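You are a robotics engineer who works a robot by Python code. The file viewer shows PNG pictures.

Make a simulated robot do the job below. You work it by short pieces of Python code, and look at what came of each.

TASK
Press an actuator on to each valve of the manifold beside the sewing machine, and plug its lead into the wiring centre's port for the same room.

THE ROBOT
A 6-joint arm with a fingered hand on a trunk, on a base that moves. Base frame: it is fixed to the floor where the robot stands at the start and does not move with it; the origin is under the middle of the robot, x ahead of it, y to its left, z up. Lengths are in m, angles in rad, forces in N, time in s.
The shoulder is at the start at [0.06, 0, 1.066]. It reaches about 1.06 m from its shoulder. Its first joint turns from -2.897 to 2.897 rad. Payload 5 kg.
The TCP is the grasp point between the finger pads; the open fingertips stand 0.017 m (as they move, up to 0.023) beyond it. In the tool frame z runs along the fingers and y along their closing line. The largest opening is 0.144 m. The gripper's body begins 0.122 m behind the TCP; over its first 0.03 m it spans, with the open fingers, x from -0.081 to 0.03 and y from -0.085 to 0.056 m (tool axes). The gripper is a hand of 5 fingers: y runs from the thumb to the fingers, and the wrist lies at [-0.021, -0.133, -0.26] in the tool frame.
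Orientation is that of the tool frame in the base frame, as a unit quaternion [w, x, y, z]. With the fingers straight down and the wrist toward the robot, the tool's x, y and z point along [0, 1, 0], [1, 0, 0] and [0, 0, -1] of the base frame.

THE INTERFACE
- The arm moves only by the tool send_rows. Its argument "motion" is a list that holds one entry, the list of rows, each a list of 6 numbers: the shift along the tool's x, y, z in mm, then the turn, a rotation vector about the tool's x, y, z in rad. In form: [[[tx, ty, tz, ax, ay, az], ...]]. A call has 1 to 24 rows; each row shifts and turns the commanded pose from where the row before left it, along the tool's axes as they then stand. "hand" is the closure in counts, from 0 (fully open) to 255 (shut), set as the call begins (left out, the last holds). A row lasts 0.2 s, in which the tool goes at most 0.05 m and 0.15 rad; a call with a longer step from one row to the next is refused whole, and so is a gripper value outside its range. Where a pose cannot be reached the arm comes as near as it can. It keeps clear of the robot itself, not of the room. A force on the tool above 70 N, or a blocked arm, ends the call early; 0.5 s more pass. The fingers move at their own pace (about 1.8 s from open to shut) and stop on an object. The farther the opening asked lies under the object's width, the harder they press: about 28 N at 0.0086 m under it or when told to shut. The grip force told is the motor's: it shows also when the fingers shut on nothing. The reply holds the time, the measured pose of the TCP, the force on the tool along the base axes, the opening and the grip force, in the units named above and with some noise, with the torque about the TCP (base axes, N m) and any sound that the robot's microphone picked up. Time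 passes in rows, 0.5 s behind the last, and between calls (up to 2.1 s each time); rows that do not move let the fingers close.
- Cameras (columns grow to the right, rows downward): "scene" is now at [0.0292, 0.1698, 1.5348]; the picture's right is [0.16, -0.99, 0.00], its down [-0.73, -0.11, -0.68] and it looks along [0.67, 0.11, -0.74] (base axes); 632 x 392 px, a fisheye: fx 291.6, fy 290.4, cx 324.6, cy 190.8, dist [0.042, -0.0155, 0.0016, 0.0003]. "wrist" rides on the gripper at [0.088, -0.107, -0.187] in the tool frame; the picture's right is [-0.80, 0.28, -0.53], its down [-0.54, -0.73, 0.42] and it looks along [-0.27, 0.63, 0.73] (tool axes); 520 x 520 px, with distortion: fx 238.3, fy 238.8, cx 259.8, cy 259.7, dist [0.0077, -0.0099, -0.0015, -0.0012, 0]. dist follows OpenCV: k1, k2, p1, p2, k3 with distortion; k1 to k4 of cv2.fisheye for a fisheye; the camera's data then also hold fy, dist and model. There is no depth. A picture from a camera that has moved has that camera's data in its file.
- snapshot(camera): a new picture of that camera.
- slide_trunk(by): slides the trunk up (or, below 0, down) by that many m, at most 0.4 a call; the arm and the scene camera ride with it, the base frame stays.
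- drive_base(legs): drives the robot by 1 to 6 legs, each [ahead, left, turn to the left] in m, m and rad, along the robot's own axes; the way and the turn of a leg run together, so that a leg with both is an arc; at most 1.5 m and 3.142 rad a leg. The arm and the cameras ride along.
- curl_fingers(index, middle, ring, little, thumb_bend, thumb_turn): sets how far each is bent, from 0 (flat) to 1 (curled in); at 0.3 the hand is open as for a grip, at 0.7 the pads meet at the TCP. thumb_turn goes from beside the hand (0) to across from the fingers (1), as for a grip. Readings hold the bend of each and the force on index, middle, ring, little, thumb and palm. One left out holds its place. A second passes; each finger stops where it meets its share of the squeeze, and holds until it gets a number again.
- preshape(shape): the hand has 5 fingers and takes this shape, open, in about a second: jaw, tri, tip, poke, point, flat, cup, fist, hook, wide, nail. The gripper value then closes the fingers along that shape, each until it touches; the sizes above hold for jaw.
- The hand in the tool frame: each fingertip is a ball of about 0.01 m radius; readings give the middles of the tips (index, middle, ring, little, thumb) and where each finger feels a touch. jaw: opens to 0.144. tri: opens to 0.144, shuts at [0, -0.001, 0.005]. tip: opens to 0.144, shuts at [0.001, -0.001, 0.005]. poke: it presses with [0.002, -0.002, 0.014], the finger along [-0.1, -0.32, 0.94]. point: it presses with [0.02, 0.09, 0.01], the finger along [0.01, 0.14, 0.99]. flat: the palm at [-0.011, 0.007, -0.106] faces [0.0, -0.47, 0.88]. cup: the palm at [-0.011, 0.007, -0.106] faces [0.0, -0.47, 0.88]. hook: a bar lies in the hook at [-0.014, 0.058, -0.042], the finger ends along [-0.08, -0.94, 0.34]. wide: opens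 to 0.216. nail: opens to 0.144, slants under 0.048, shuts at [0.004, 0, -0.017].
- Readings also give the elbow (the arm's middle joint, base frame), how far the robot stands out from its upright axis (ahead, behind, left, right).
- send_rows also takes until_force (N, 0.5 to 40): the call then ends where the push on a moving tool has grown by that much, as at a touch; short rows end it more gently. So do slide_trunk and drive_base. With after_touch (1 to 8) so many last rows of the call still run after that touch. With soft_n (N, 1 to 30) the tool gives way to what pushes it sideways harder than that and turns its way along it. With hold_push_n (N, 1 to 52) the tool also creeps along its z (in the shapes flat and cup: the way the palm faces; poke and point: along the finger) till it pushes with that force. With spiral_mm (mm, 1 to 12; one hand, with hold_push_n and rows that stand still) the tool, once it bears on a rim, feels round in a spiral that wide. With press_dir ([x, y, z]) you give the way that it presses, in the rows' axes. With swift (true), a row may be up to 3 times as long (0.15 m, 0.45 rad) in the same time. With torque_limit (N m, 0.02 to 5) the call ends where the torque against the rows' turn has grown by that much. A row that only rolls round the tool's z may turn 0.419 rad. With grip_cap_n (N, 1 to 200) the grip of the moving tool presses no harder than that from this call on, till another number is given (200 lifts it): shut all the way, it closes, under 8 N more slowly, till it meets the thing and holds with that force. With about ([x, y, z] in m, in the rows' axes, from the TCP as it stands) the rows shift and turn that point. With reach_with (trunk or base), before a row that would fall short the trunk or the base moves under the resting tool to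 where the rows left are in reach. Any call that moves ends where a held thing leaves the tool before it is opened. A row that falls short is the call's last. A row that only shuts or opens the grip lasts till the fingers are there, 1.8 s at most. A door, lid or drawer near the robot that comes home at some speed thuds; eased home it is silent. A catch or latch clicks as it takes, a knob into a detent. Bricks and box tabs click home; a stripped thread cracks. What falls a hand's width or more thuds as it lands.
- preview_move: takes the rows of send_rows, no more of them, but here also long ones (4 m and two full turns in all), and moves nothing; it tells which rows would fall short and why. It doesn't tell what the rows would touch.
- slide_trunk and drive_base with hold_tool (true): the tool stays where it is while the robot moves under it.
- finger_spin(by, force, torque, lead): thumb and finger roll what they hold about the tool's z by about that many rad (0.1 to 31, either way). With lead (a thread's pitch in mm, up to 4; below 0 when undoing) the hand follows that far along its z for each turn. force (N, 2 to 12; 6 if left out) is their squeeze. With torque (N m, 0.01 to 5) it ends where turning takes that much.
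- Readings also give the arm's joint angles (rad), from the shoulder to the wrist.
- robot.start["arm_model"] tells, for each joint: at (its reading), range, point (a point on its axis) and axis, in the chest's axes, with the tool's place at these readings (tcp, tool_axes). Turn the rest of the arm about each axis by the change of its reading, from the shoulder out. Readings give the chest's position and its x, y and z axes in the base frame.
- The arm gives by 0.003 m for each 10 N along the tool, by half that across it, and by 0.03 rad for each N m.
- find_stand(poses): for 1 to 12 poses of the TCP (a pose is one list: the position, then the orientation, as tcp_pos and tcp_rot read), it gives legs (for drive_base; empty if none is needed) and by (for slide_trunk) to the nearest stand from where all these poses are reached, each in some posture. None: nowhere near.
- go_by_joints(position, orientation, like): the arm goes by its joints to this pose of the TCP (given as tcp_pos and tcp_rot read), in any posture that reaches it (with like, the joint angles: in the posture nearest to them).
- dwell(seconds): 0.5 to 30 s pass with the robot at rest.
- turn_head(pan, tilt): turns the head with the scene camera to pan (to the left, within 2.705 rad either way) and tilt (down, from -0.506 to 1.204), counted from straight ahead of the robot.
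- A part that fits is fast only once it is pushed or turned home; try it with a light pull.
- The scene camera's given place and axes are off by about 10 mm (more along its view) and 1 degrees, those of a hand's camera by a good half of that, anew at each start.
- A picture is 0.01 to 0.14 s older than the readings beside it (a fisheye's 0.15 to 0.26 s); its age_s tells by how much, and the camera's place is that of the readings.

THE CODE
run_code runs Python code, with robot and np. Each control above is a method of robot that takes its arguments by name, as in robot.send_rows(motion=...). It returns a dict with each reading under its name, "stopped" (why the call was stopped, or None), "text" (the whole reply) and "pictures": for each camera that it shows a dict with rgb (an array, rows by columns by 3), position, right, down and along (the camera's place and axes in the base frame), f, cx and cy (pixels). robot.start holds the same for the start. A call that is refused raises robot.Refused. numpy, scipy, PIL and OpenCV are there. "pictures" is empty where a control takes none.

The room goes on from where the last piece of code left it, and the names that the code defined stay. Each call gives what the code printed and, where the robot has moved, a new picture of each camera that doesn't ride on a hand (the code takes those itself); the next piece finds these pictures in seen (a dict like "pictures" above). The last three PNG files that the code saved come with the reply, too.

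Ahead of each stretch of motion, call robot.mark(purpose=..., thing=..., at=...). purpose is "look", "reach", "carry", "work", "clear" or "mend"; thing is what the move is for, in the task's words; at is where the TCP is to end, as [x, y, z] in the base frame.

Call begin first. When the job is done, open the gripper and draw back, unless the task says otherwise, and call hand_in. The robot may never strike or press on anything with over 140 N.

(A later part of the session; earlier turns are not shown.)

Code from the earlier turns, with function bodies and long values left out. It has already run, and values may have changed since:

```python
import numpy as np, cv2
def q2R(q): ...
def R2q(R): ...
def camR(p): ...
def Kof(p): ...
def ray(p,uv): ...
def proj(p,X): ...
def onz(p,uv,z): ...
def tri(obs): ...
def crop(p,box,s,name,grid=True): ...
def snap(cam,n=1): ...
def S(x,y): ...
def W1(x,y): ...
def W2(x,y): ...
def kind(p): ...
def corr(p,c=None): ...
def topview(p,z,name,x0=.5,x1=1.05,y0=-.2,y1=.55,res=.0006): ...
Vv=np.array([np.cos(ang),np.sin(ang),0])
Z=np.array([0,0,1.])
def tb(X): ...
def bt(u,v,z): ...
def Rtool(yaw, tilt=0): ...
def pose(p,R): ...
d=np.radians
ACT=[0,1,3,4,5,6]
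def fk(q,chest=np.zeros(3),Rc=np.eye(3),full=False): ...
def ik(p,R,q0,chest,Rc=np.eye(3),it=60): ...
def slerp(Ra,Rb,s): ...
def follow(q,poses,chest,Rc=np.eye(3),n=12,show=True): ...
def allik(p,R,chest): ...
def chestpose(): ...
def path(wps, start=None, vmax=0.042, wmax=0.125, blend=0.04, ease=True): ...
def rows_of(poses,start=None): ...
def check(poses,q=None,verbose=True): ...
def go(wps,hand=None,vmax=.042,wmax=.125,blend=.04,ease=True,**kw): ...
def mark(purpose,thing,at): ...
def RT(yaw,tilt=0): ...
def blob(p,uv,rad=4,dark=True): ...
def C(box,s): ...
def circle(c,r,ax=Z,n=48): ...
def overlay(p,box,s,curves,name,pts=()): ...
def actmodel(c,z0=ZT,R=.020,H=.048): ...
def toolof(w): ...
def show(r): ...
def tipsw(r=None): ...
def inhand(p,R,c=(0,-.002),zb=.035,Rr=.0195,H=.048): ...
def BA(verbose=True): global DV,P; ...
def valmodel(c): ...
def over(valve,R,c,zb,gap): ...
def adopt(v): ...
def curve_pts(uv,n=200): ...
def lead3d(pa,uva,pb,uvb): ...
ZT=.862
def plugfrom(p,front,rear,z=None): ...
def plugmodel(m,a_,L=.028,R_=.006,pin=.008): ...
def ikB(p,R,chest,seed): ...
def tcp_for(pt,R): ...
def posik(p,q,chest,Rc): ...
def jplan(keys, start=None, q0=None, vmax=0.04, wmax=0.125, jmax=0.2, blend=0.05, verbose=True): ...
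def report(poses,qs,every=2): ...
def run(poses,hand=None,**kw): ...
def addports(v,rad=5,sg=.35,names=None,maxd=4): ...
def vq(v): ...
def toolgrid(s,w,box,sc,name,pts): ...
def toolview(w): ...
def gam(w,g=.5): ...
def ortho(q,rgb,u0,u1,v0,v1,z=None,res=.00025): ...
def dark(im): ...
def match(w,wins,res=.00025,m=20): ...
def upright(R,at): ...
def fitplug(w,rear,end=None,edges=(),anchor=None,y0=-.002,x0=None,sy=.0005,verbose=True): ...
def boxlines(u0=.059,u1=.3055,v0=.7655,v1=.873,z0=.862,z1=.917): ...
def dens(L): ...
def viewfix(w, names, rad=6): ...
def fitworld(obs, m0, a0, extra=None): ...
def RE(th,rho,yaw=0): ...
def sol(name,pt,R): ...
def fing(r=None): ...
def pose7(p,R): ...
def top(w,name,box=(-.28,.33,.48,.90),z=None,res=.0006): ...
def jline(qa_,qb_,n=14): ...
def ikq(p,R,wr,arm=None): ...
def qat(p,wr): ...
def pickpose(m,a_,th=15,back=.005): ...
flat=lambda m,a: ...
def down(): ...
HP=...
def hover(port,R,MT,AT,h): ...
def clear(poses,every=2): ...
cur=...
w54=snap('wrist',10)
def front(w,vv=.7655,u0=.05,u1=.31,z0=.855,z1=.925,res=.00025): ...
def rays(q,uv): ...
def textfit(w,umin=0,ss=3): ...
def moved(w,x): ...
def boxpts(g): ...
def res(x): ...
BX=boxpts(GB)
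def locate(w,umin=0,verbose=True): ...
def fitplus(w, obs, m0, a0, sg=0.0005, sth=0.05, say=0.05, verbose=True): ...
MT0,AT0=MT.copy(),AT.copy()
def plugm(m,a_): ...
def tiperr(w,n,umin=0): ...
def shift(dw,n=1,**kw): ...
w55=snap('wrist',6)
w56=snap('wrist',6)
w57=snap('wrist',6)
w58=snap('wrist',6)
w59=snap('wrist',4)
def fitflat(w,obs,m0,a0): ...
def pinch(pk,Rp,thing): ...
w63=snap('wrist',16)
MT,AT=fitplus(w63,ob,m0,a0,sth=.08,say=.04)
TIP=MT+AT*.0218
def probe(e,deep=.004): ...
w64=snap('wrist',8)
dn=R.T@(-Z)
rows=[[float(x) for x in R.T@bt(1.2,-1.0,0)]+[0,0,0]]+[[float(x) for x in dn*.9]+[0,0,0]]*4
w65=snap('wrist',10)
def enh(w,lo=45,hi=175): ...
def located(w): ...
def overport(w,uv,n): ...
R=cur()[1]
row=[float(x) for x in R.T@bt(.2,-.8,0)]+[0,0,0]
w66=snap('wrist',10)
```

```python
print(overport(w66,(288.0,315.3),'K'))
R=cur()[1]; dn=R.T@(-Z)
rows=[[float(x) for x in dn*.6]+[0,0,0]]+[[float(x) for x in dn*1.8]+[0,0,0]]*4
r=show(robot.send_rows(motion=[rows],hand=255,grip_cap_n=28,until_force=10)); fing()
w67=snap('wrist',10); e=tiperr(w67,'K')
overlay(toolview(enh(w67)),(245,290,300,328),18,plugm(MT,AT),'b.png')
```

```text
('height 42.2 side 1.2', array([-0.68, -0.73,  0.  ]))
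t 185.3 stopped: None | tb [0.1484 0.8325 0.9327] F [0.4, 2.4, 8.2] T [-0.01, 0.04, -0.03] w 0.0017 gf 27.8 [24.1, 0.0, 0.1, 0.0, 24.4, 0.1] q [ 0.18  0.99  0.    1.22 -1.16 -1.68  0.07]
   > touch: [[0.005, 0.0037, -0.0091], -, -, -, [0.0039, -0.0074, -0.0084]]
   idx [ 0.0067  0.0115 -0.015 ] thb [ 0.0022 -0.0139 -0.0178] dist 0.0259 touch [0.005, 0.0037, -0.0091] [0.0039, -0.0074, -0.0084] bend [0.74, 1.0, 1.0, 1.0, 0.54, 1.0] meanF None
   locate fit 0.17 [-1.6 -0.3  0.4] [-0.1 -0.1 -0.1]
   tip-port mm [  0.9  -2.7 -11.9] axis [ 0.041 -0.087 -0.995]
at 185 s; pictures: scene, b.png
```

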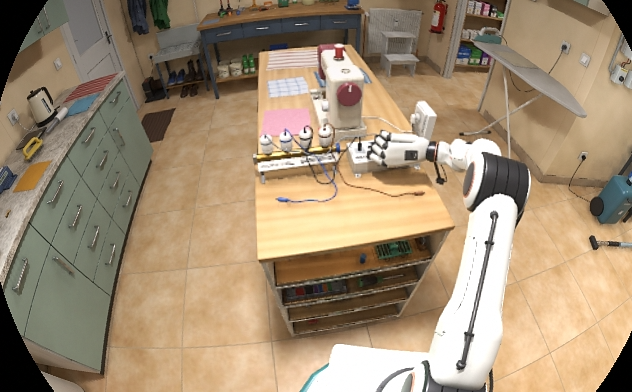

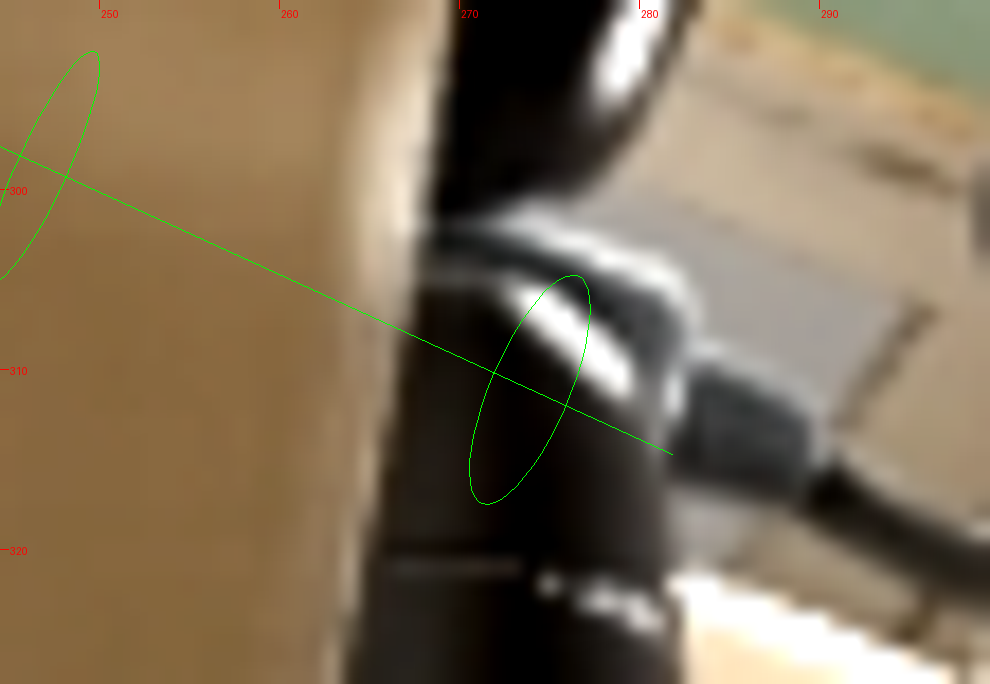

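```python
print(overport(w67,(290.0,315.2),'K'))
R=cur()[1]; dn=R.T@(-Z)
rows=[[float(x) for x in dn*2.2+R.T@bt(.15,.15,0)]+[0,0,0]]*5
r=show(robot.send_rows(motion=[rows],until_force=12)); fing()
w68=snap('wrist',10); e=tiperr(w68,'K')
overlay(toolview(enh(w68)),(255,290,310,328),18,plugm(MT,AT),'b.png')
```

```text
('height 38.6 side 2.2', array([-0.68, -0.73,  0.  ]))
t 186.9 stopped: stopped in row 5: the force on the tool changed by as much as was asked; the commanded pose now lies on the row's line, as far along as the tool got | tb [0.1489 0.8328 0.9292] F [-0.1, 0.5, 1.2] T [-0.08, 0.06, -0.05] w 0.0014 gf 27.8 [31.5, 0.1, 0.1, 0.1, 26.5, 0.1] q [ 0.18  1.    0.    1.22 -1.16 -1.68  0.07]
   > touch: [[0.0002, 0.0037, -0.0087], -, -, -, [0.0, -0.0059, -0.0095]]
   > heard: snap
   > stopped in row 5: the force on the tool changed by as much as was asked; the commanded pose now lies on the row's line, as far along as the tool got
   idx [ 0.0047  0.0109 -0.0142] thb [ 0.0002 -0.0146 -0.0175] dist 0.0261 touch [0.0002, 0.0037, -0.0087] [0.0, -0.0059, -0.0095] bend [0.74, 1.0, 1.0, 1.0, 0.54, 1.0] meanF None
   locate fit 0.16 [-1.1  0.2  0.4] [-0.2 -0.1 -0.2]
   tip-port mm [  1.8  -2.1 -15.4] axis [ 0.04  -0.094 -0.995]
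at 187 s; pictures: scene, b.png
```

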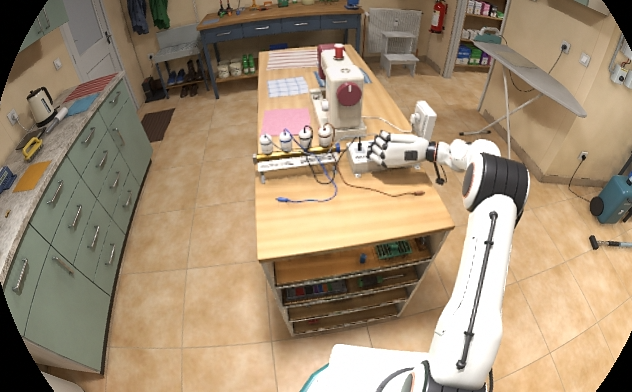

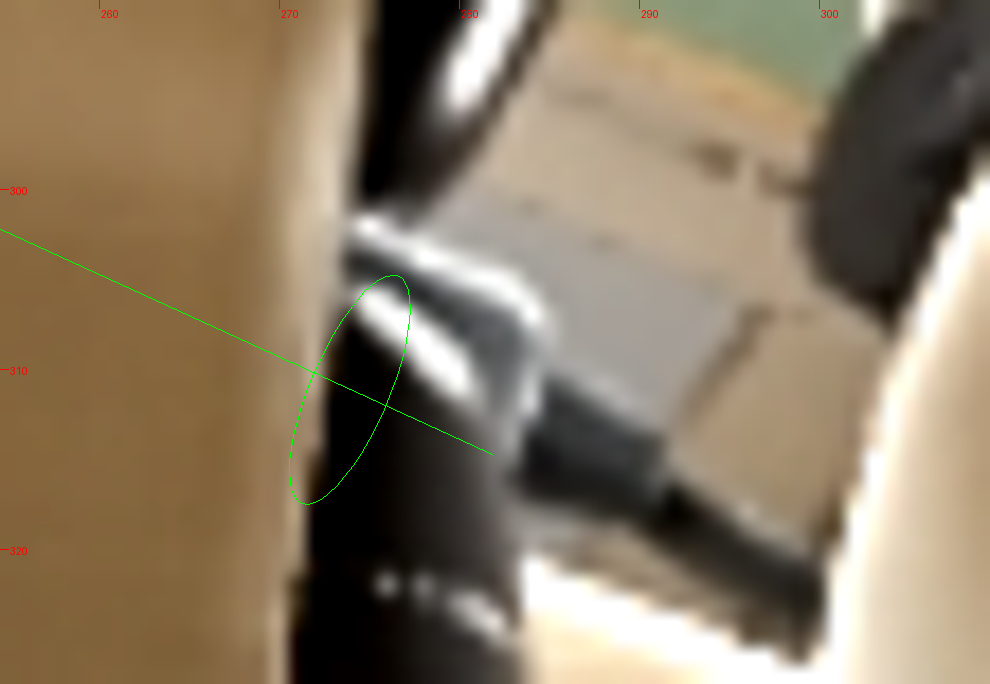

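```python
print(overport(w68,(291.3,316.3),'K'))
print(r['text'][:300])
crop(w68,(200,220,330,350),7,'a.png')
```

```text
('height 36.6 side 0.4', array([-0.68, -0.73,  0.  ]))
t: 186.9
tcp_pos: [0.8357, 0.1422, 0.9281]
tcp_rot: [0.573, -0.242, 0.755, 0.209]
wrist_force: [-0.1, 0.5, 1.2]
torque: [-0.08, 0.06, -0.05]
width: 0.0014
finger_force: 27.8
shape: nail
bend: [0.74, 1.0, 1.0, 1.0, 0.54, 1.0]
finger forces: [31.5, 0.1, 0.1, 0.1, 26.5, 0.1]
fingertips: [[0.0047, 0.010
at 187 s; pictures: a.png
```

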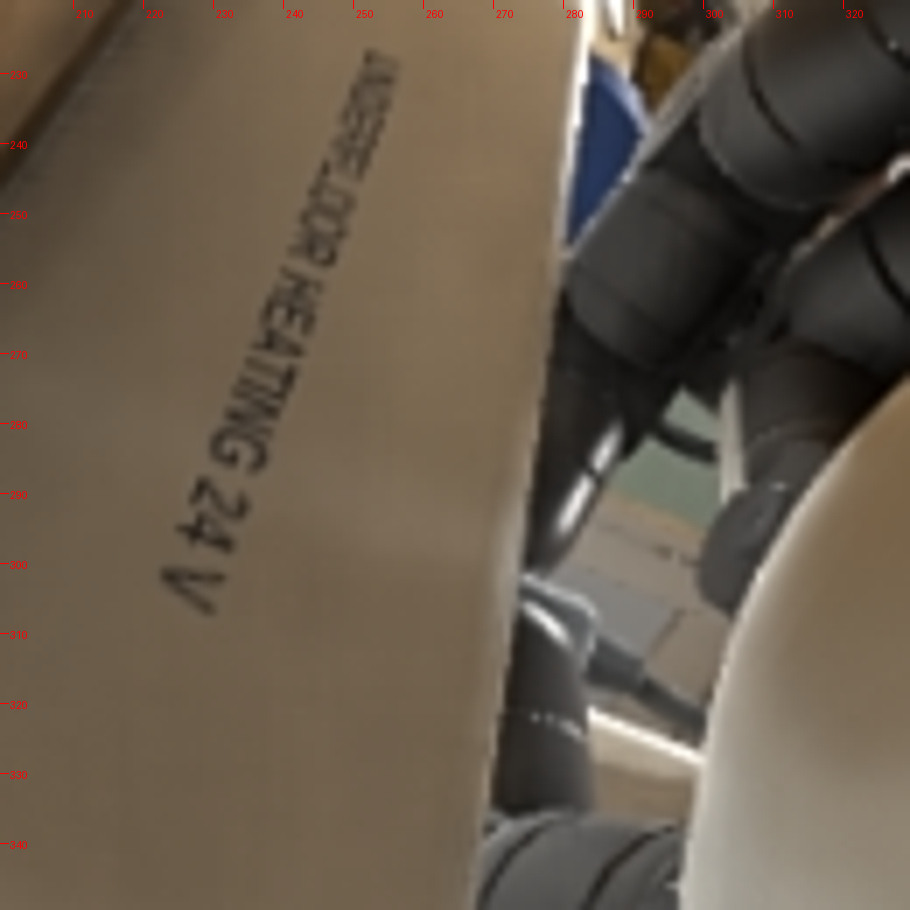

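```python
R=cur()[1]; dn=R.T@(-Z)
rows=[[float(x) for x in dn*2.0]+[0,0,0]]*4+[[0]*6]
r=show(robot.send_rows(motion=[rows],until_force=14)); fing()
w69=snap('wrist',10); e=tiperr(w69,'K')
overlay(toolview(enh(w69)),(255,290,310,328),18,[],'b.png'); overlay(toolview(enh(w58,15,150)),(255,290,310,328),18,[],'a.png')
```

```text
t 188.5 stopped: stopped in row 5: the force on the tool changed by as much as was asked; the commanded pose now lies on the row's line, as far along as the tool got | tb [0.1488 0.8338 0.93  ] F [0.2, 1.2, 3.6] T [0.03, 0.07, -0.06] w 0.0023 gf 28.0 [26.8, 0.1, 0.1, 0.0, 23.9, 0.0] q [ 0.17  1.    0.    1.22 -1.16 -1.68  0.06]
   > touch: [[0.0047, 0.0041, -0.0091], -, -, -, [0.0018, -0.0072, -0.0092]]
   > stopped in row 5: the force on the tool changed by as much as was asked; the commanded pose now lies on the row's line, as far along as the tool got
   idx [ 0.0059  0.0116 -0.0156] thb [ 0.0002 -0.0146 -0.0175] dist 0.0269 touch [0.0047, 0.0041, -0.0091] [0.0018, -0.0072, -0.0092] bend [0.74, 1.0, 1.0, 1.0, 0.54, 1.0] meanF None
   locate fit 0.16 [-1.7 -0.5 -0. ] [-0.3 -0.1 -0. ]
   tip-port mm [  1.2  -1.7 -15.1] axis [ 0.04  -0.089 -0.995]
at 188 s; pictures: scene, b.png, a.png
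```

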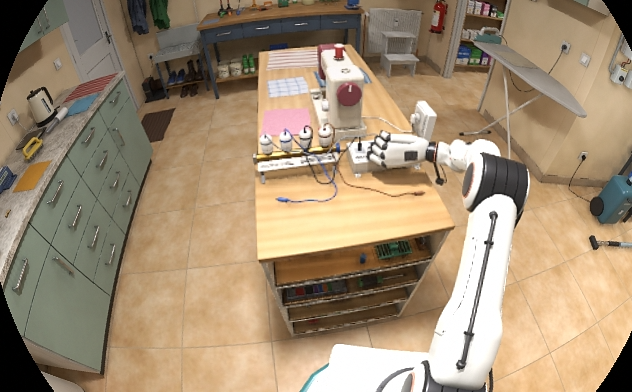

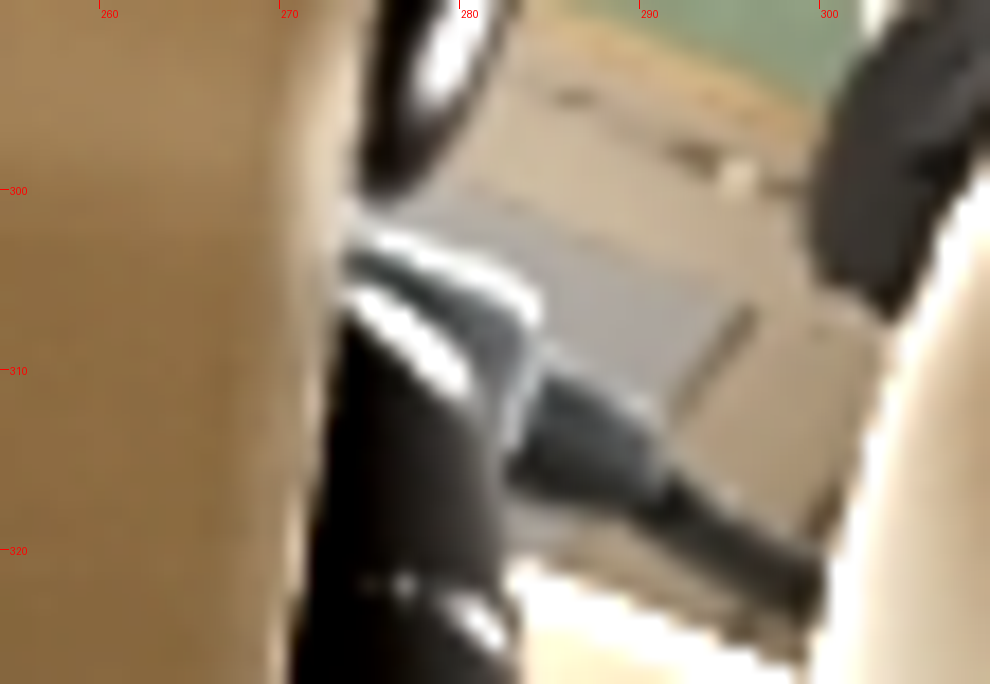

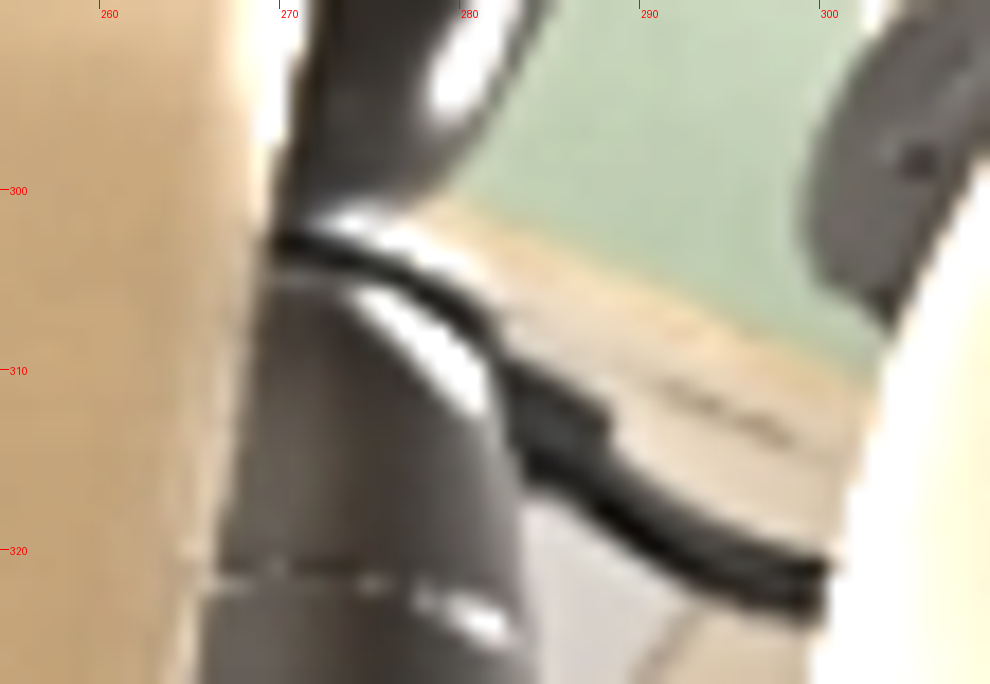

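```python
R=cur()[1]; up=R.T@Z
r=show(robot.send_rows(motion=[[[float(x) for x in up*k]+[0,0,0] for k in (3,3.2,0,0)]],hand=255,grip_cap_n=22)); fing()
w70=snap('wrist',4); e=tiperr(w70,'K'); crop(enh(w70),(255,290,310,328),18,'a.png')
s70=snap('scene',10); top(s70,'b.png',box=(.17,.31,.59,.70),z=ZT+.006,res=.00015)
chest,Rc=chestpose()
for hd in (-15,-8,0,8):
    pk,Rp=pickpose(bt(.248,.637,ZT+.006),bt(np.cos(d(hd)),np.sin(d(hd)),0))
    print(hd,[s[ACT].round(2).tolist() for s in allik(pk,Rp,chest) if s[5]<0],[s[ACT].round(2).tolist() for s in allik(pk+Z*.04,Rp,chest) if s[5]<0])
```

```text
t 189.3 stopped: None | tb [0.1477 0.8327 0.9319] F [1.0, 0.6, -8.1] T [0.04, -0.1, 0.03] w 0.0016 gf 22.7 [21.1, 0.1, 0.1, 0.0, 22.5, 0.0] q [ 0.18  0.99  0.    1.23 -1.16 -1.68  0.06]
   > mean force: [1.47, 0.34, -8.05]
   > touch: [[0.001, 0.0037, -0.0103], -, -, -, [0.002, -0.0065, -0.0104]]
   idx [ 0.0049  0.011  -0.0151] thb [ 0.0024 -0.0142 -0.0185] dist 0.0256 touch [0.001, 0.0037, -0.0103] [0.002, -0.0065, -0.0104] bend [0.74, 1.0, 1.0, 1.0, 0.54, 1.0] meanF [1.47, 0.34, -8.05]
   locate fit 0.16 [-0.6  0.1 -0.4] [-0.4 -0.1 -0.1]
   tip-port mm [  1.1  -2.  -13.5] axis [ 0.041 -0.088 -0.995]
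-15 [[-0.11, 1.18, 0.63, -2.26, -2.63, 1.18]] [[-0.11, 1.15, 0.6, -2.09, -2.83, 1.35]]
-8 [[-0.13, 1.12, 0.76, -2.46, -2.45, 0.96]] [[-0.13, 1.08, 0.73, -2.35, -2.6, 1.05]]
0 [[-0.16, 1.04, 0.89, -2.64, -2.29, 0.76]] [[-0.16, 1.0, 0.86, -2.57, -2.4, 0.81]]
8 [[-0.18, 0.98, 1.01, -2.79, -2.14, 0.58]] [[-0.18, 0.93, 0.99, -2.74, -2.24, 0.61]]
at 189 s; pictures: scene, a.png, b.png
```

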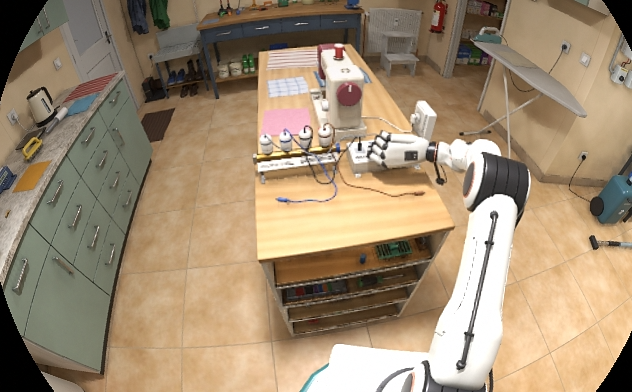

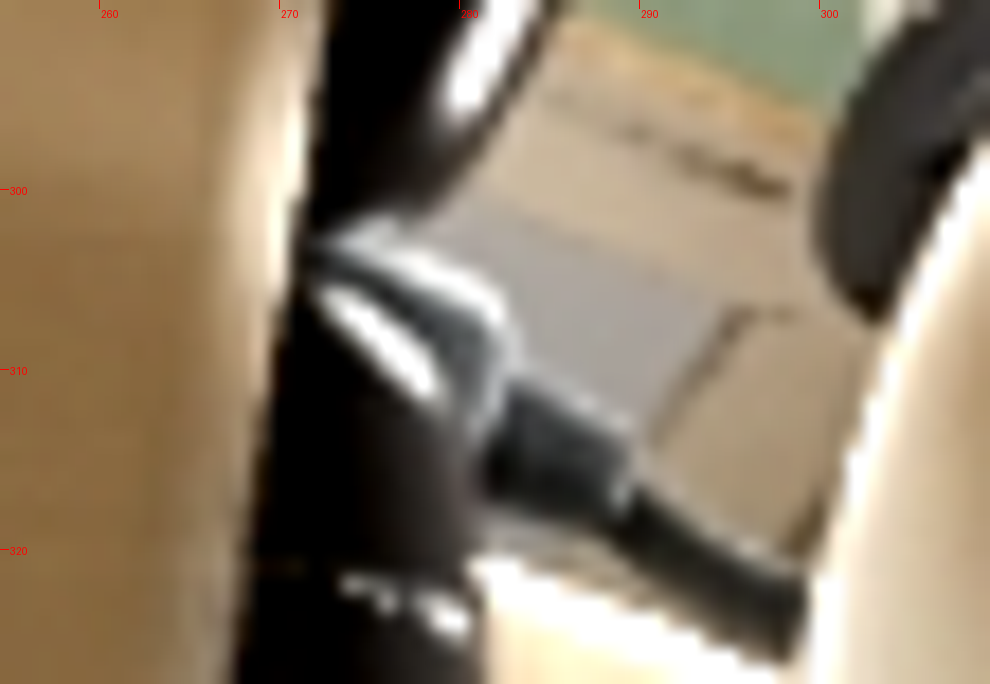

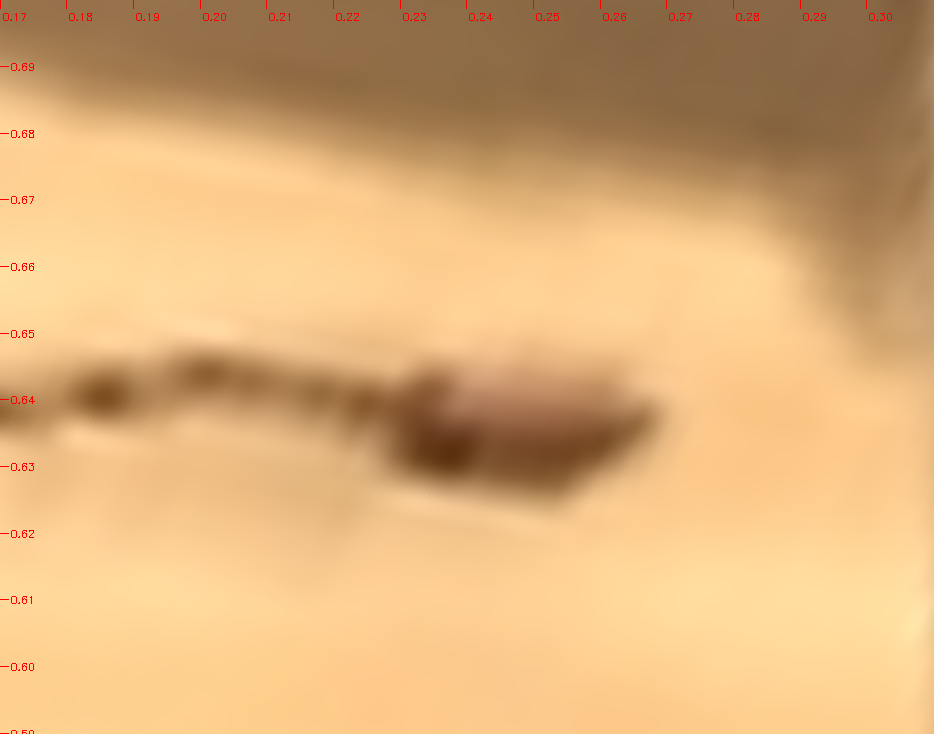

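```python
mb=bt(.247,.638,ZT+.006); ab=bt(np.cos(d(-4)),np.sin(d(-4)),0)
pk,Rp=pickpose(mb,ab,back=.007); p0,R0_=cur()
poses,qs=jplan([(p0-R0_[:,2]*.045+Z*.012,R0_,None),(bt(.22,.66,.975),None,None),(pk+Z*.06,None,None),(pk+Z*.028,Rp,[-2.5,-2.4,.85])],blend=.04)
clear(poses,2); print(robot.preview_move(motion=[rows_of(poses)[:24]])['text'][:400])
Ri=upright(RT(98,-75),np.array([.966,-.035,.255])); ph=BX['S']+Z*.007-Ri@TIP
qk=ikq(pk+Z*.016,Rp,[-2.5,-2.4,.85],[-.15,1.05,.85])
poses2,qs2=jplan([(pk+Z*.04,None,None),(bt(.225,.70,.96),None,None),(ph+Z*.016-Vv*.015,Ri,[-1.2,-1.55,0]),(ph,Ri,None)],start=(pk+Z*.016,Rp),q0=qk,blend=.04)
for (p_,R_),q in list(zip(poses2,qs2))[::2]:
    H=tb(HP@R_.T+p_); print('tip',tb(p_+R_@TIP).round(3),'dir',tb(R_@AT).round(2),'cam',H[0].round(3),'minz %.3f'%H[:,2].min(),q[ACT].round(2))
```

```text
key 0 [ 0.23  0.87  1.37 -1.16 -1.73  0.05] e0.0000
  key 3 [-0.15  1.05  0.8  -2.49 -2.46  0.91] e0.0000
  rows 19 limits ok qmin [-0.15  0.77  0.8  -2.49 -2.46  0.06] qmax [ 0.26  1.05  1.35 -1.16 -1.68  0.91]
0 tip [0.158 0.808 0.911] cam [0.315 0.654 0.881] idx [0.107 0.753 0.929] minz 0.881 [ 0.19  0.95  1.27 -1.16 -1.7   0.06] e0.0000
2 tip [0.18  0.759 0.932] cam [0.353 0.621 0.921] idx [0.133 0.7   0.948] minz 0.921 [ 0.25  0.86  1.31 -1.29 -1.8   0.13] e0.0000
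4 tip [0.2   0.727 0.94 ] cam [0.39  0.617 0.969] idx [0.16  0.663 0.953] minz 0.953 [ 0.26  0.84  1.21 -1.48 -1.9   0.25] e0.0000
6 tip [0.219 0.698 0.948] cam [0.412 0.617 1.021] idx [0.184 0.63  0.962] minz 0.962 [ 0.24  0.81  1.13 -1.65 -2.    0.36] e0.0000
8 tip [0.235 0.671 0.958] cam [0.419 0.62  1.072] idx [0.205 0.601 0.973] minz 0.973 [ 0.2   0.78  1.07 -1.82 -2.09  0.47] e0.0000
10 tip [0.25 0.65 0.96] cam [0.412 0.632 1.11 ] idx [0.223 0.58  0.979] minz 0.979 [ 0.14  0.78  1.01 -1.98 -2.18  0.58] e0.0000
12 tip [0.26  0.641 0.945] cam [0.395 0.658 1.12 ] idx [0.236 0.571 0.968] minz 0.969 [ 0.07  0.84  0.94 -2.13 -2.26  0.67] e0.0000
14 tip [0.268 0.635 0.927] cam [0.368 0.688 1.118] idx [0.246 0.567 0.956] minz 0.956 [-0.01  0.91  0.88 -2.27 -2.34  0.77] e0.0000
16 tip [0.27  0.636 0.909] cam [0.329 0.72  1.105] idx [0.249 0.569 0.942] minz 0.934 [-0.1   0.99  0.83 -2.41 -2.42  0.86] e0.0000
18 tip [0.269 0.638 0.897] cam [0.301 0.74  1.091] idx [0.248 0.573 0.933] minz 0.918 [-0.15  1.05  0.8  -2.49 -2.46  0.91] e0.0000
every row is in reach
fingertips at the last pose, as now bent (base frame): [[0.671, -0.016, 0.9], [0.676, 0.021, 0.963], [0.672, 0.046, 0.965], [0.669, 0.065, 0.968], [0.696, -0.006, 0.903]]
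  key 2 [ 0.24  0.86  1.35 -1.15 -1.57  0.03] e0.0000
  key 3 [ 0.23  0.92  1.29 -1.15 -1.56  0.03] e0.0000
  rows 19 limits ok qmin [-0.15  0.82  0.81 -2.51 -2.42  0.03] qmax [ 0.28  1.06  1.33 -1.15 -1.56  0.89]
tip [0.269 0.637 0.889] dir [ 1.   -0.05  0.07] cam [0.311 0.734 1.084] minz 0.911 [-0.13  1.04  0.82 -2.49 -2.41  0.87]
tip [0.269 0.637 0.903] dir [ 0.99 -0.14 -0.09] cam [0.349 0.705 1.098] minz 0.932 [-0.06  0.97  0.86 -2.37 -2.33  0.8 ]
tip [0.266 0.647 0.915] dir [ 0.94 -0.21 -0.28] cam [0.383 0.679 1.101] minz 0.941 [ 0.02  0.91  0.89 -2.24 -2.25  0.71]
tip [0.261 0.661 0.927] dir [ 0.85 -0.25 -0.46] cam [0.408 0.655 1.093] minz 0.947 [ 0.1   0.87  0.92 -2.09 -2.16  0.62]
tip [0.254 0.677 0.939] dir [ 0.74 -0.26 -0.62] cam [0.423 0.634 1.076] minz 0.955 [ 0.17  0.84  0.99 -1.94 -2.07  0.53]
tip [0.246 0.698 0.945] dir [ 0.6  -0.25 -0.76] cam [0.428 0.62  1.046] minz 0.957 [ 0.23  0.82  1.06 -1.79 -1.97  0.43]
tip [0.238 0.726 0.942] dir [ 0.43 -0.22 -0.87] cam [0.42  0.615 1.003] minz 0.954 [ 0.26  0.84  1.13 -1.62 -1.87  0.32]
tip [0.228 0.756 0.94 ] dir [ 0.26 -0.18 -0.95] cam [0.398 0.615 0.96 ] minz 0.954 [ 0.28  0.85  1.21 -1.44 -1.76  0.21]
tip [0.217 0.791 0.94 ] dir [ 0.09 -0.13 -0.99] cam [0.362 0.623 0.924] minz 0.924 [ 0.26  0.86  1.31 -1.25 -1.63  0.09]
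tip [0.212 0.823 0.924] dir [ 0.03 -0.1  -0.99] cam [0.341 0.645 0.894] minz 0.894 [ 0.23  0.92  1.29 -1.15 -1.56  0.03]
at 189 s; pictures: scene
```

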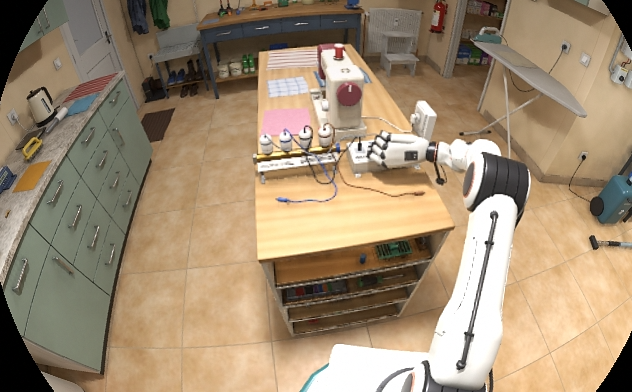

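```python
print(tb(fk(qk,chest,Rc,True)[2]).round(2))
mark('clear','plug of the grey lead',poses[2][0])
r=show(robot.send_rows(motion=[[[0]*6]],hand=210))
p0,R0_=cur()
poses,qs=jplan([(p0-R0_[:,2]*.045+Z*.012,R0_,None),(bt(.22,.66,.975),None,None),(pk+Z*.06,None,None),(pk+Z*.028,Rp,[-2.5,-2.4,.85])],blend=.04,verbose=False)
mark('reach','plug of the brown lead',pk)
r=run(poses)
w71=snap('wrist',5); overlay(w71,(215,255,325,365),9,plugm(mb,ab),'a.png'); s71=snap('scene',6); crop(s71,(250,90,450,210),5,'b.png')
```

```text
[[0.02 0.06 0.89]
 [0.02 0.06 1.07]
 [0.04 0.15 1.12]
 [0.08 0.38 1.2 ]
 [0.11 0.51 1.2 ]
 [0.16 0.78 1.12]
 [0.17 0.73 1.06]]
t 191.8 stopped: None | tb [0.1475 0.833  0.9321] F [-0.9, -0.5, 0.3] T [-0.01, 0.02, 0.03] w 0.0261 gf 0.0 [0.1, 0.0, 0.0, 0.0, 0.0, 0.0] q [ 0.18  0.99  0.    1.22 -1.16 -1.68  0.06]
   > mean force: [-0.23, 0.14, -0.68]
t 196.8 stopped: None | tb [0.2411 0.6369 0.8861] F [-0.3, -0.2, -0.1] T [0.0, 0.0, 0.01] w 0.0261 gf 0.1 [0.0, 0.0, 0.1, 0.1, 0.1, 0.0] q [-0.15  1.05  0.    0.8  -2.48 -2.46  0.91]
   err mm [ 0.1 -0.2  2.5] rad [ 0.004 -0.001  0.002]
at 197 s; pictures: scene, a.png, b.png
```

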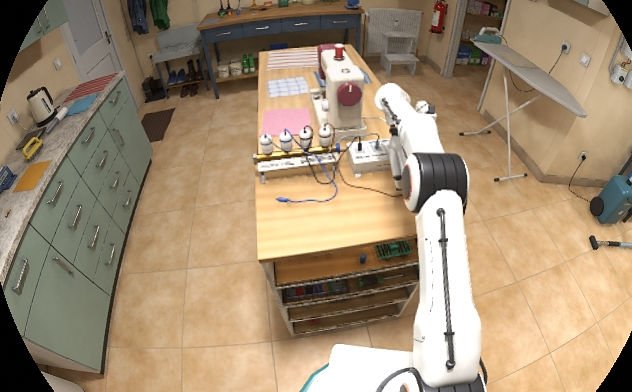

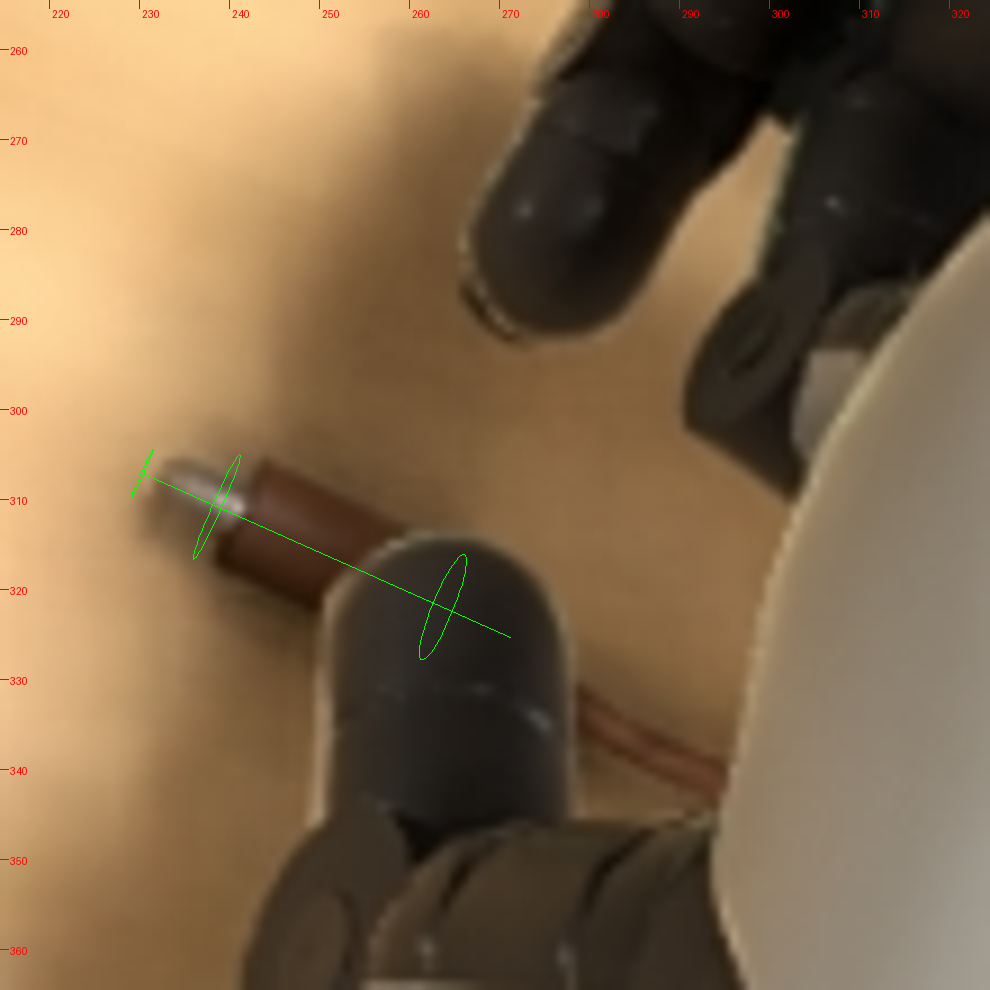

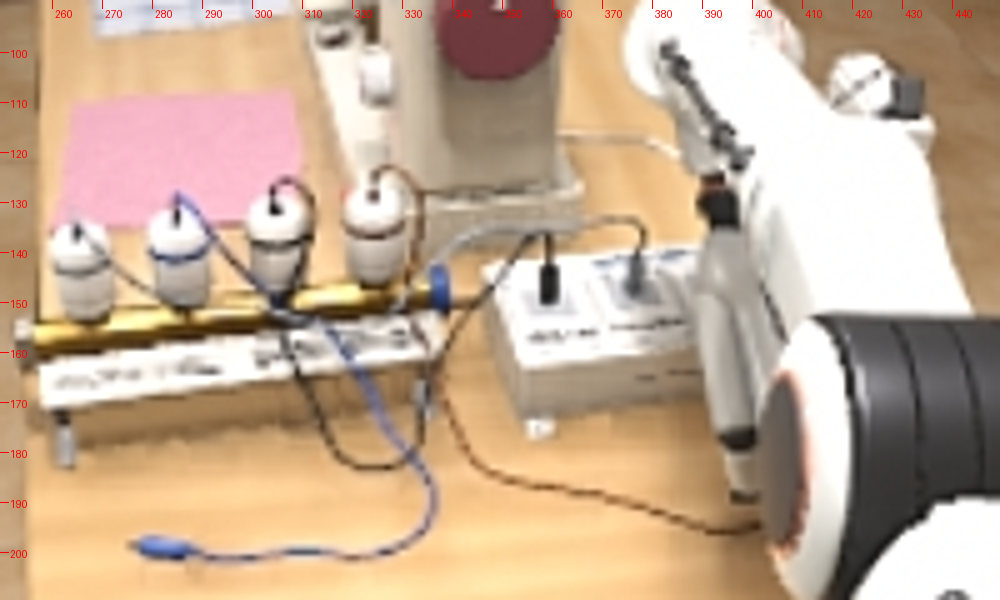

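```python
c=C((215,255,325,365),9)
mb,ab=fitflat(w71,[('front',c(241,511)),('tip',c(160,478)),('edge',c(400,525)),('edge',c(320,608)),('edge',c(265,460)),('edge',c(217,563))],mb,ab)
pk,Rp=pickpose(mb,ab,back=.0065); print(tb(pk))
w72=pinch(pk,Rp,'plug of the brown lead'); overlay(toolview(w72),(215,255,325,365),9,plugm(MT0,AT0),'a.png')
```

```text
mid [0.2447 0.6377 0.868 ] heading -4.4 [-0.9 -0.1  1.1 -0.3 -0.6 -0.4  0.5  0. ]
[0.2391 0.6366 0.8556]
t 198.0 stopped: None | tb [0.2391 0.637  0.8569] F [0.3, 0.0, 0.8] T [-0.02, 0.04, -0.02] w 0.0261 gf 0.1 [0.1, 0.1, 0.0, 0.0, 0.2, 0.0] q [-0.15  1.08  0.    0.82 -2.53 -2.39  0.88]
t 199.2 stopped: stopped in row 4: the force on the tool changed by as much as was asked; the commanded pose now lies on the row's line, as far along as the tool got | tb [0.2394 0.6368 0.855 ] F [0.1, 0.4, 0.2] T [-0.02, 0.01, -0.04] w 0.0266 gf 0.1 [0.1, 0.0, 0.0, 0.0, 0.7, 0.0] q [-0.15  1.09  0.    0.81 -2.53 -2.38  0.87]
   > touch: [-, -, -, -, [-0.0031, -0.0166, -0.0063]]
   > stopped in row 4: the force on the tool changed by as much as was asked; the commanded pose now lies on the row's line, as far along as the tool got
   idx [ 0.0021  0.023  -0.016 ] thb [ 0.0034 -0.0235 -0.0177] dist 0.0465 touch None [-0.0031, -0.0166, -0.0063] bend [0.72, 0.93, 0.95, 0.96, 0.48, 1.0] meanF None
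at 199 s; pictures: scene, a.png
```

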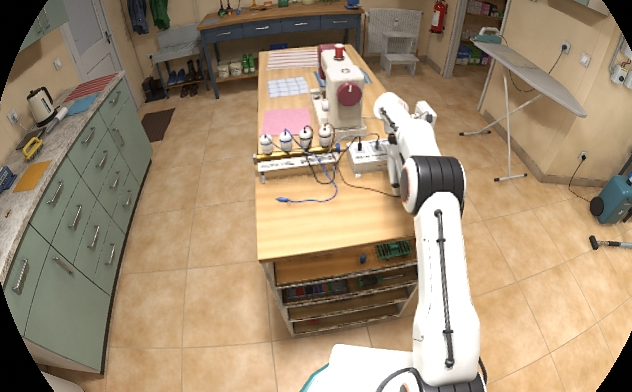

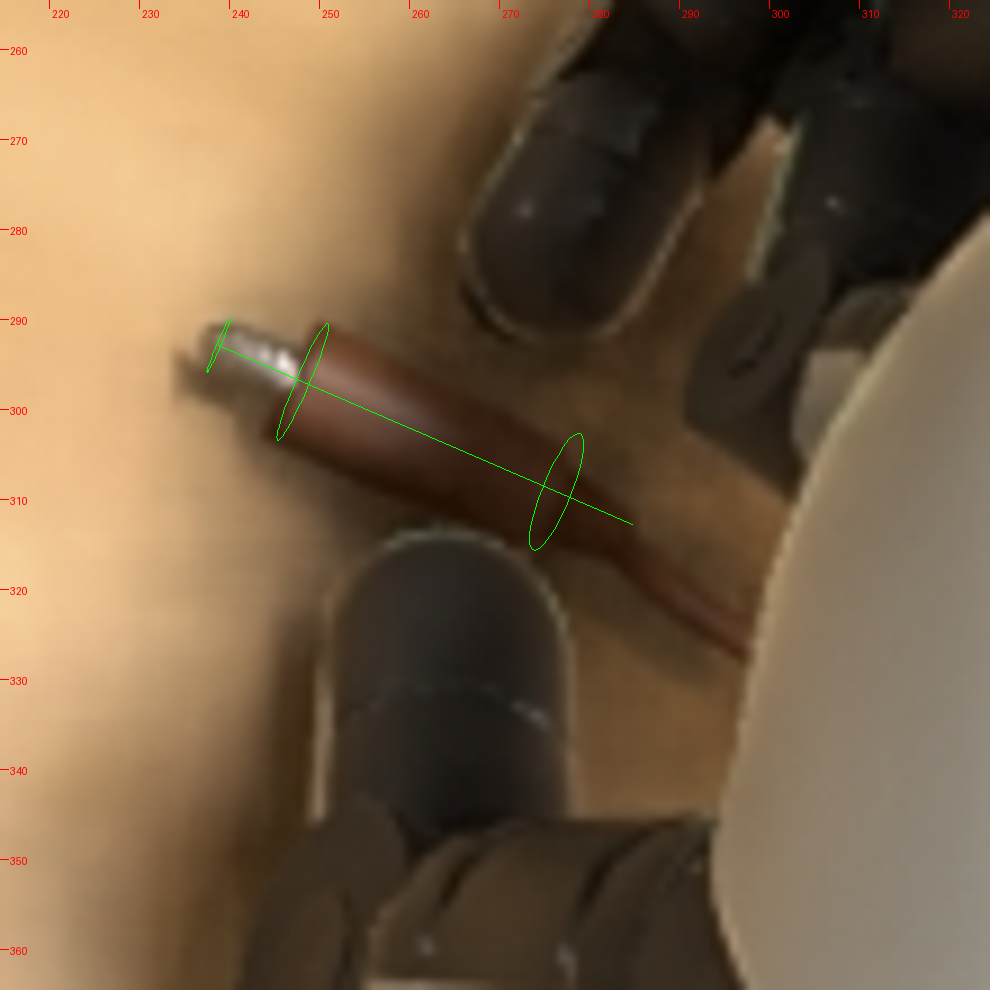

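```python
dn=np.array(down())
r=show(robot.send_rows(motion=[[[float(x) for x in dn*2.4]+[0,0,0]]+[[0]*6]*7],hand=255,grip_cap_n=5)); fing()
w73=snap('wrist',6); overlay(toolview(enh(w73,5,150)),(225,280,300,335),14,plugm(MT0,AT0),'a.png')
```

```text
t 201.3 stopped: None | tb [0.2395 0.6358 0.8536] F [-0.3, 0.0, 1.5] T [-0.01, -0.01, -0.01] w 0.0088 gf 5.2 [3.1, 0.0, 0.0, 0.1, 4.9, 0.0] q [-0.15  1.09  0.    0.81 -2.54 -2.38  0.87]
   > mean force: [0.69, 0.25, 2.58]
   > touch: [[0.0043, 0.0039, -0.0146], -, -, -, [0.0014, -0.0084, -0.0132]]
   idx [ 0.005   0.0118 -0.0168] thb [ 0.0034 -0.0173 -0.0189] dist 0.0292 touch [0.0043, 0.0039, -0.0146] [0.0014, -0.0084, -0.0132] bend [0.74, 0.99, 1.0, 1.0, 0.51, 1.0] meanF [0.69, 0.25, 2.58]
at 201 s; pictures: scene, a.png
```

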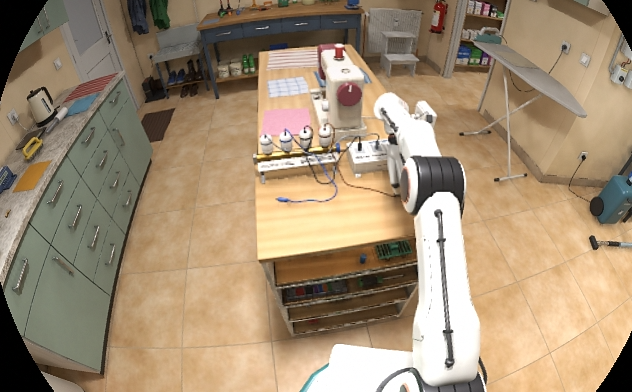

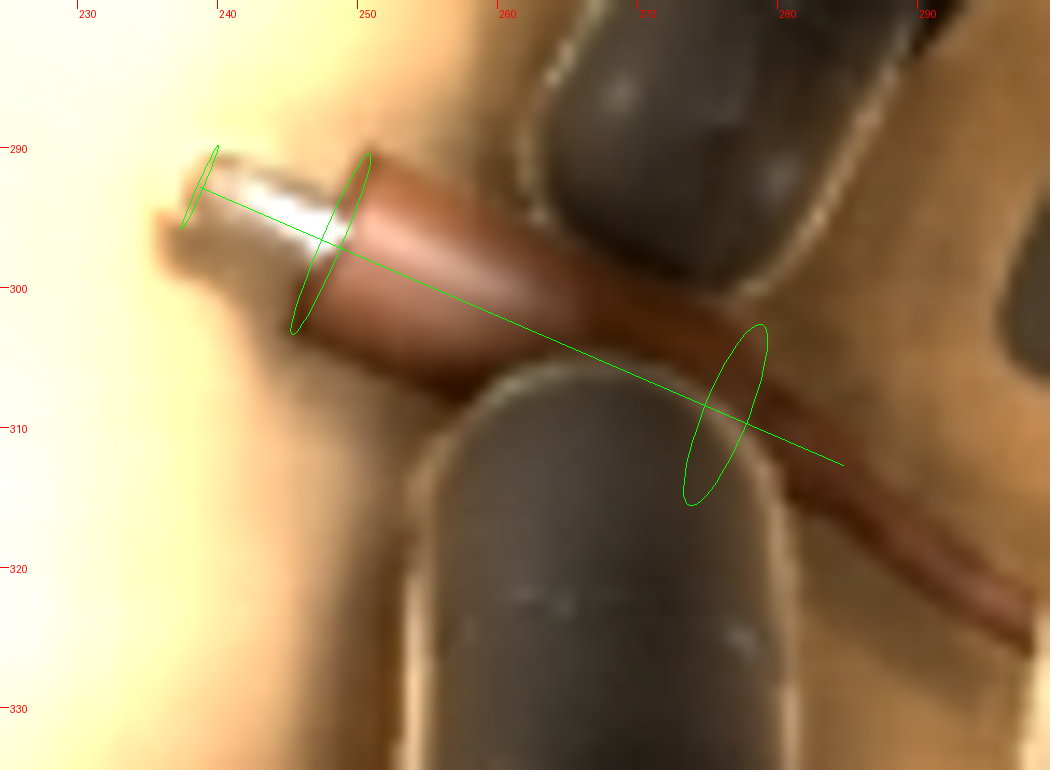

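```python
TIP=np.array([.0300,-.0034,-.0060])
p0,R0_=cur(); Ri=upright(RT(100,-75),np.array([.969,-.035,.245])); ph=BX['S']+Z*.007-Ri@TIP
first=[(p0+Z*.007,R0_),(p0+Z*.016,R0_)]
qk=ikq(p0+Z*.016,R0_,[-2.5,-2.4,.85],[-.15,1.05,.85])
poses2,qs2=jplan([(p0+Z*.045,None,None),(bt(.225,.70,.965),None,None),(ph+Z*.016-Vv*.015,Ri,[-1.2,-1.55,0]),(ph,Ri,None)],start=first[-1],q0=qk,blend=.04)
poses=first+poses2; print(robot.preview_move(motion=[rows_of(poses)[:24]])['text'][:100])
mark('carry','plug of the brown lead',ph)
r=run(poses); fing()
w74=snap('wrist',12); overlay(toolview(enh(w74,10,170)),(230,283,295,325),16,plugm(MT0,AT0),'a.png'); crop(w74,(0,0,520,520),2,'b.png'); s74=snap('scene',6); crop(s74,(250,100,450,210),5,'c.png')
```

```text
key 2 [ 0.25  0.89  1.31 -1.15 -1.62  0.05] e0.0000
  key 3 [ 0.23  0.95  1.25 -1.15 -1.61  0.06] e0.0000
  rows 18 limits ok qmin [-0.15  0.82  0.81 -2.51 -2.42  0.05] qmax [ 0.28  1.06  1.29 -1.15 -1.61  0.89]
every row is in reach
fingertips at the last pose, as now bent (base frame): [[0.838, 0.089, 0.949],
t 206.5 stopped: None | tb [0.2098 0.8369 0.9511] F [-0.8, -0.1, -1.0] T [0.05, 0.01, -0.01] w 0.0051 gf 2.5 [3.2, 0.0, 0.0, 0.1, 3.0, 0.1] q [ 0.23  0.95  0.    1.24 -1.15 -1.6   0.05]
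   > touch: [[0.0008, 0.0047, -0.0102], -, -, -, [0.0037, -0.0079, -0.0135]]
   err mm [ 2.1 -1.9 -1. ] rad [-0.005  0.    -0.004]
   idx [ 0.0052  0.0108 -0.0161] thb [ 0.0027 -0.0163 -0.0183] dist 0.0273 touch [0.0008, 0.0047, -0.0102] [0.0037, -0.0079, -0.0135] bend [0.74, 0.98, 0.99, 1.0, 0.52, 1.0] meanF None
at 207 s; pictures: scene, a.png, b.png, c.png
```

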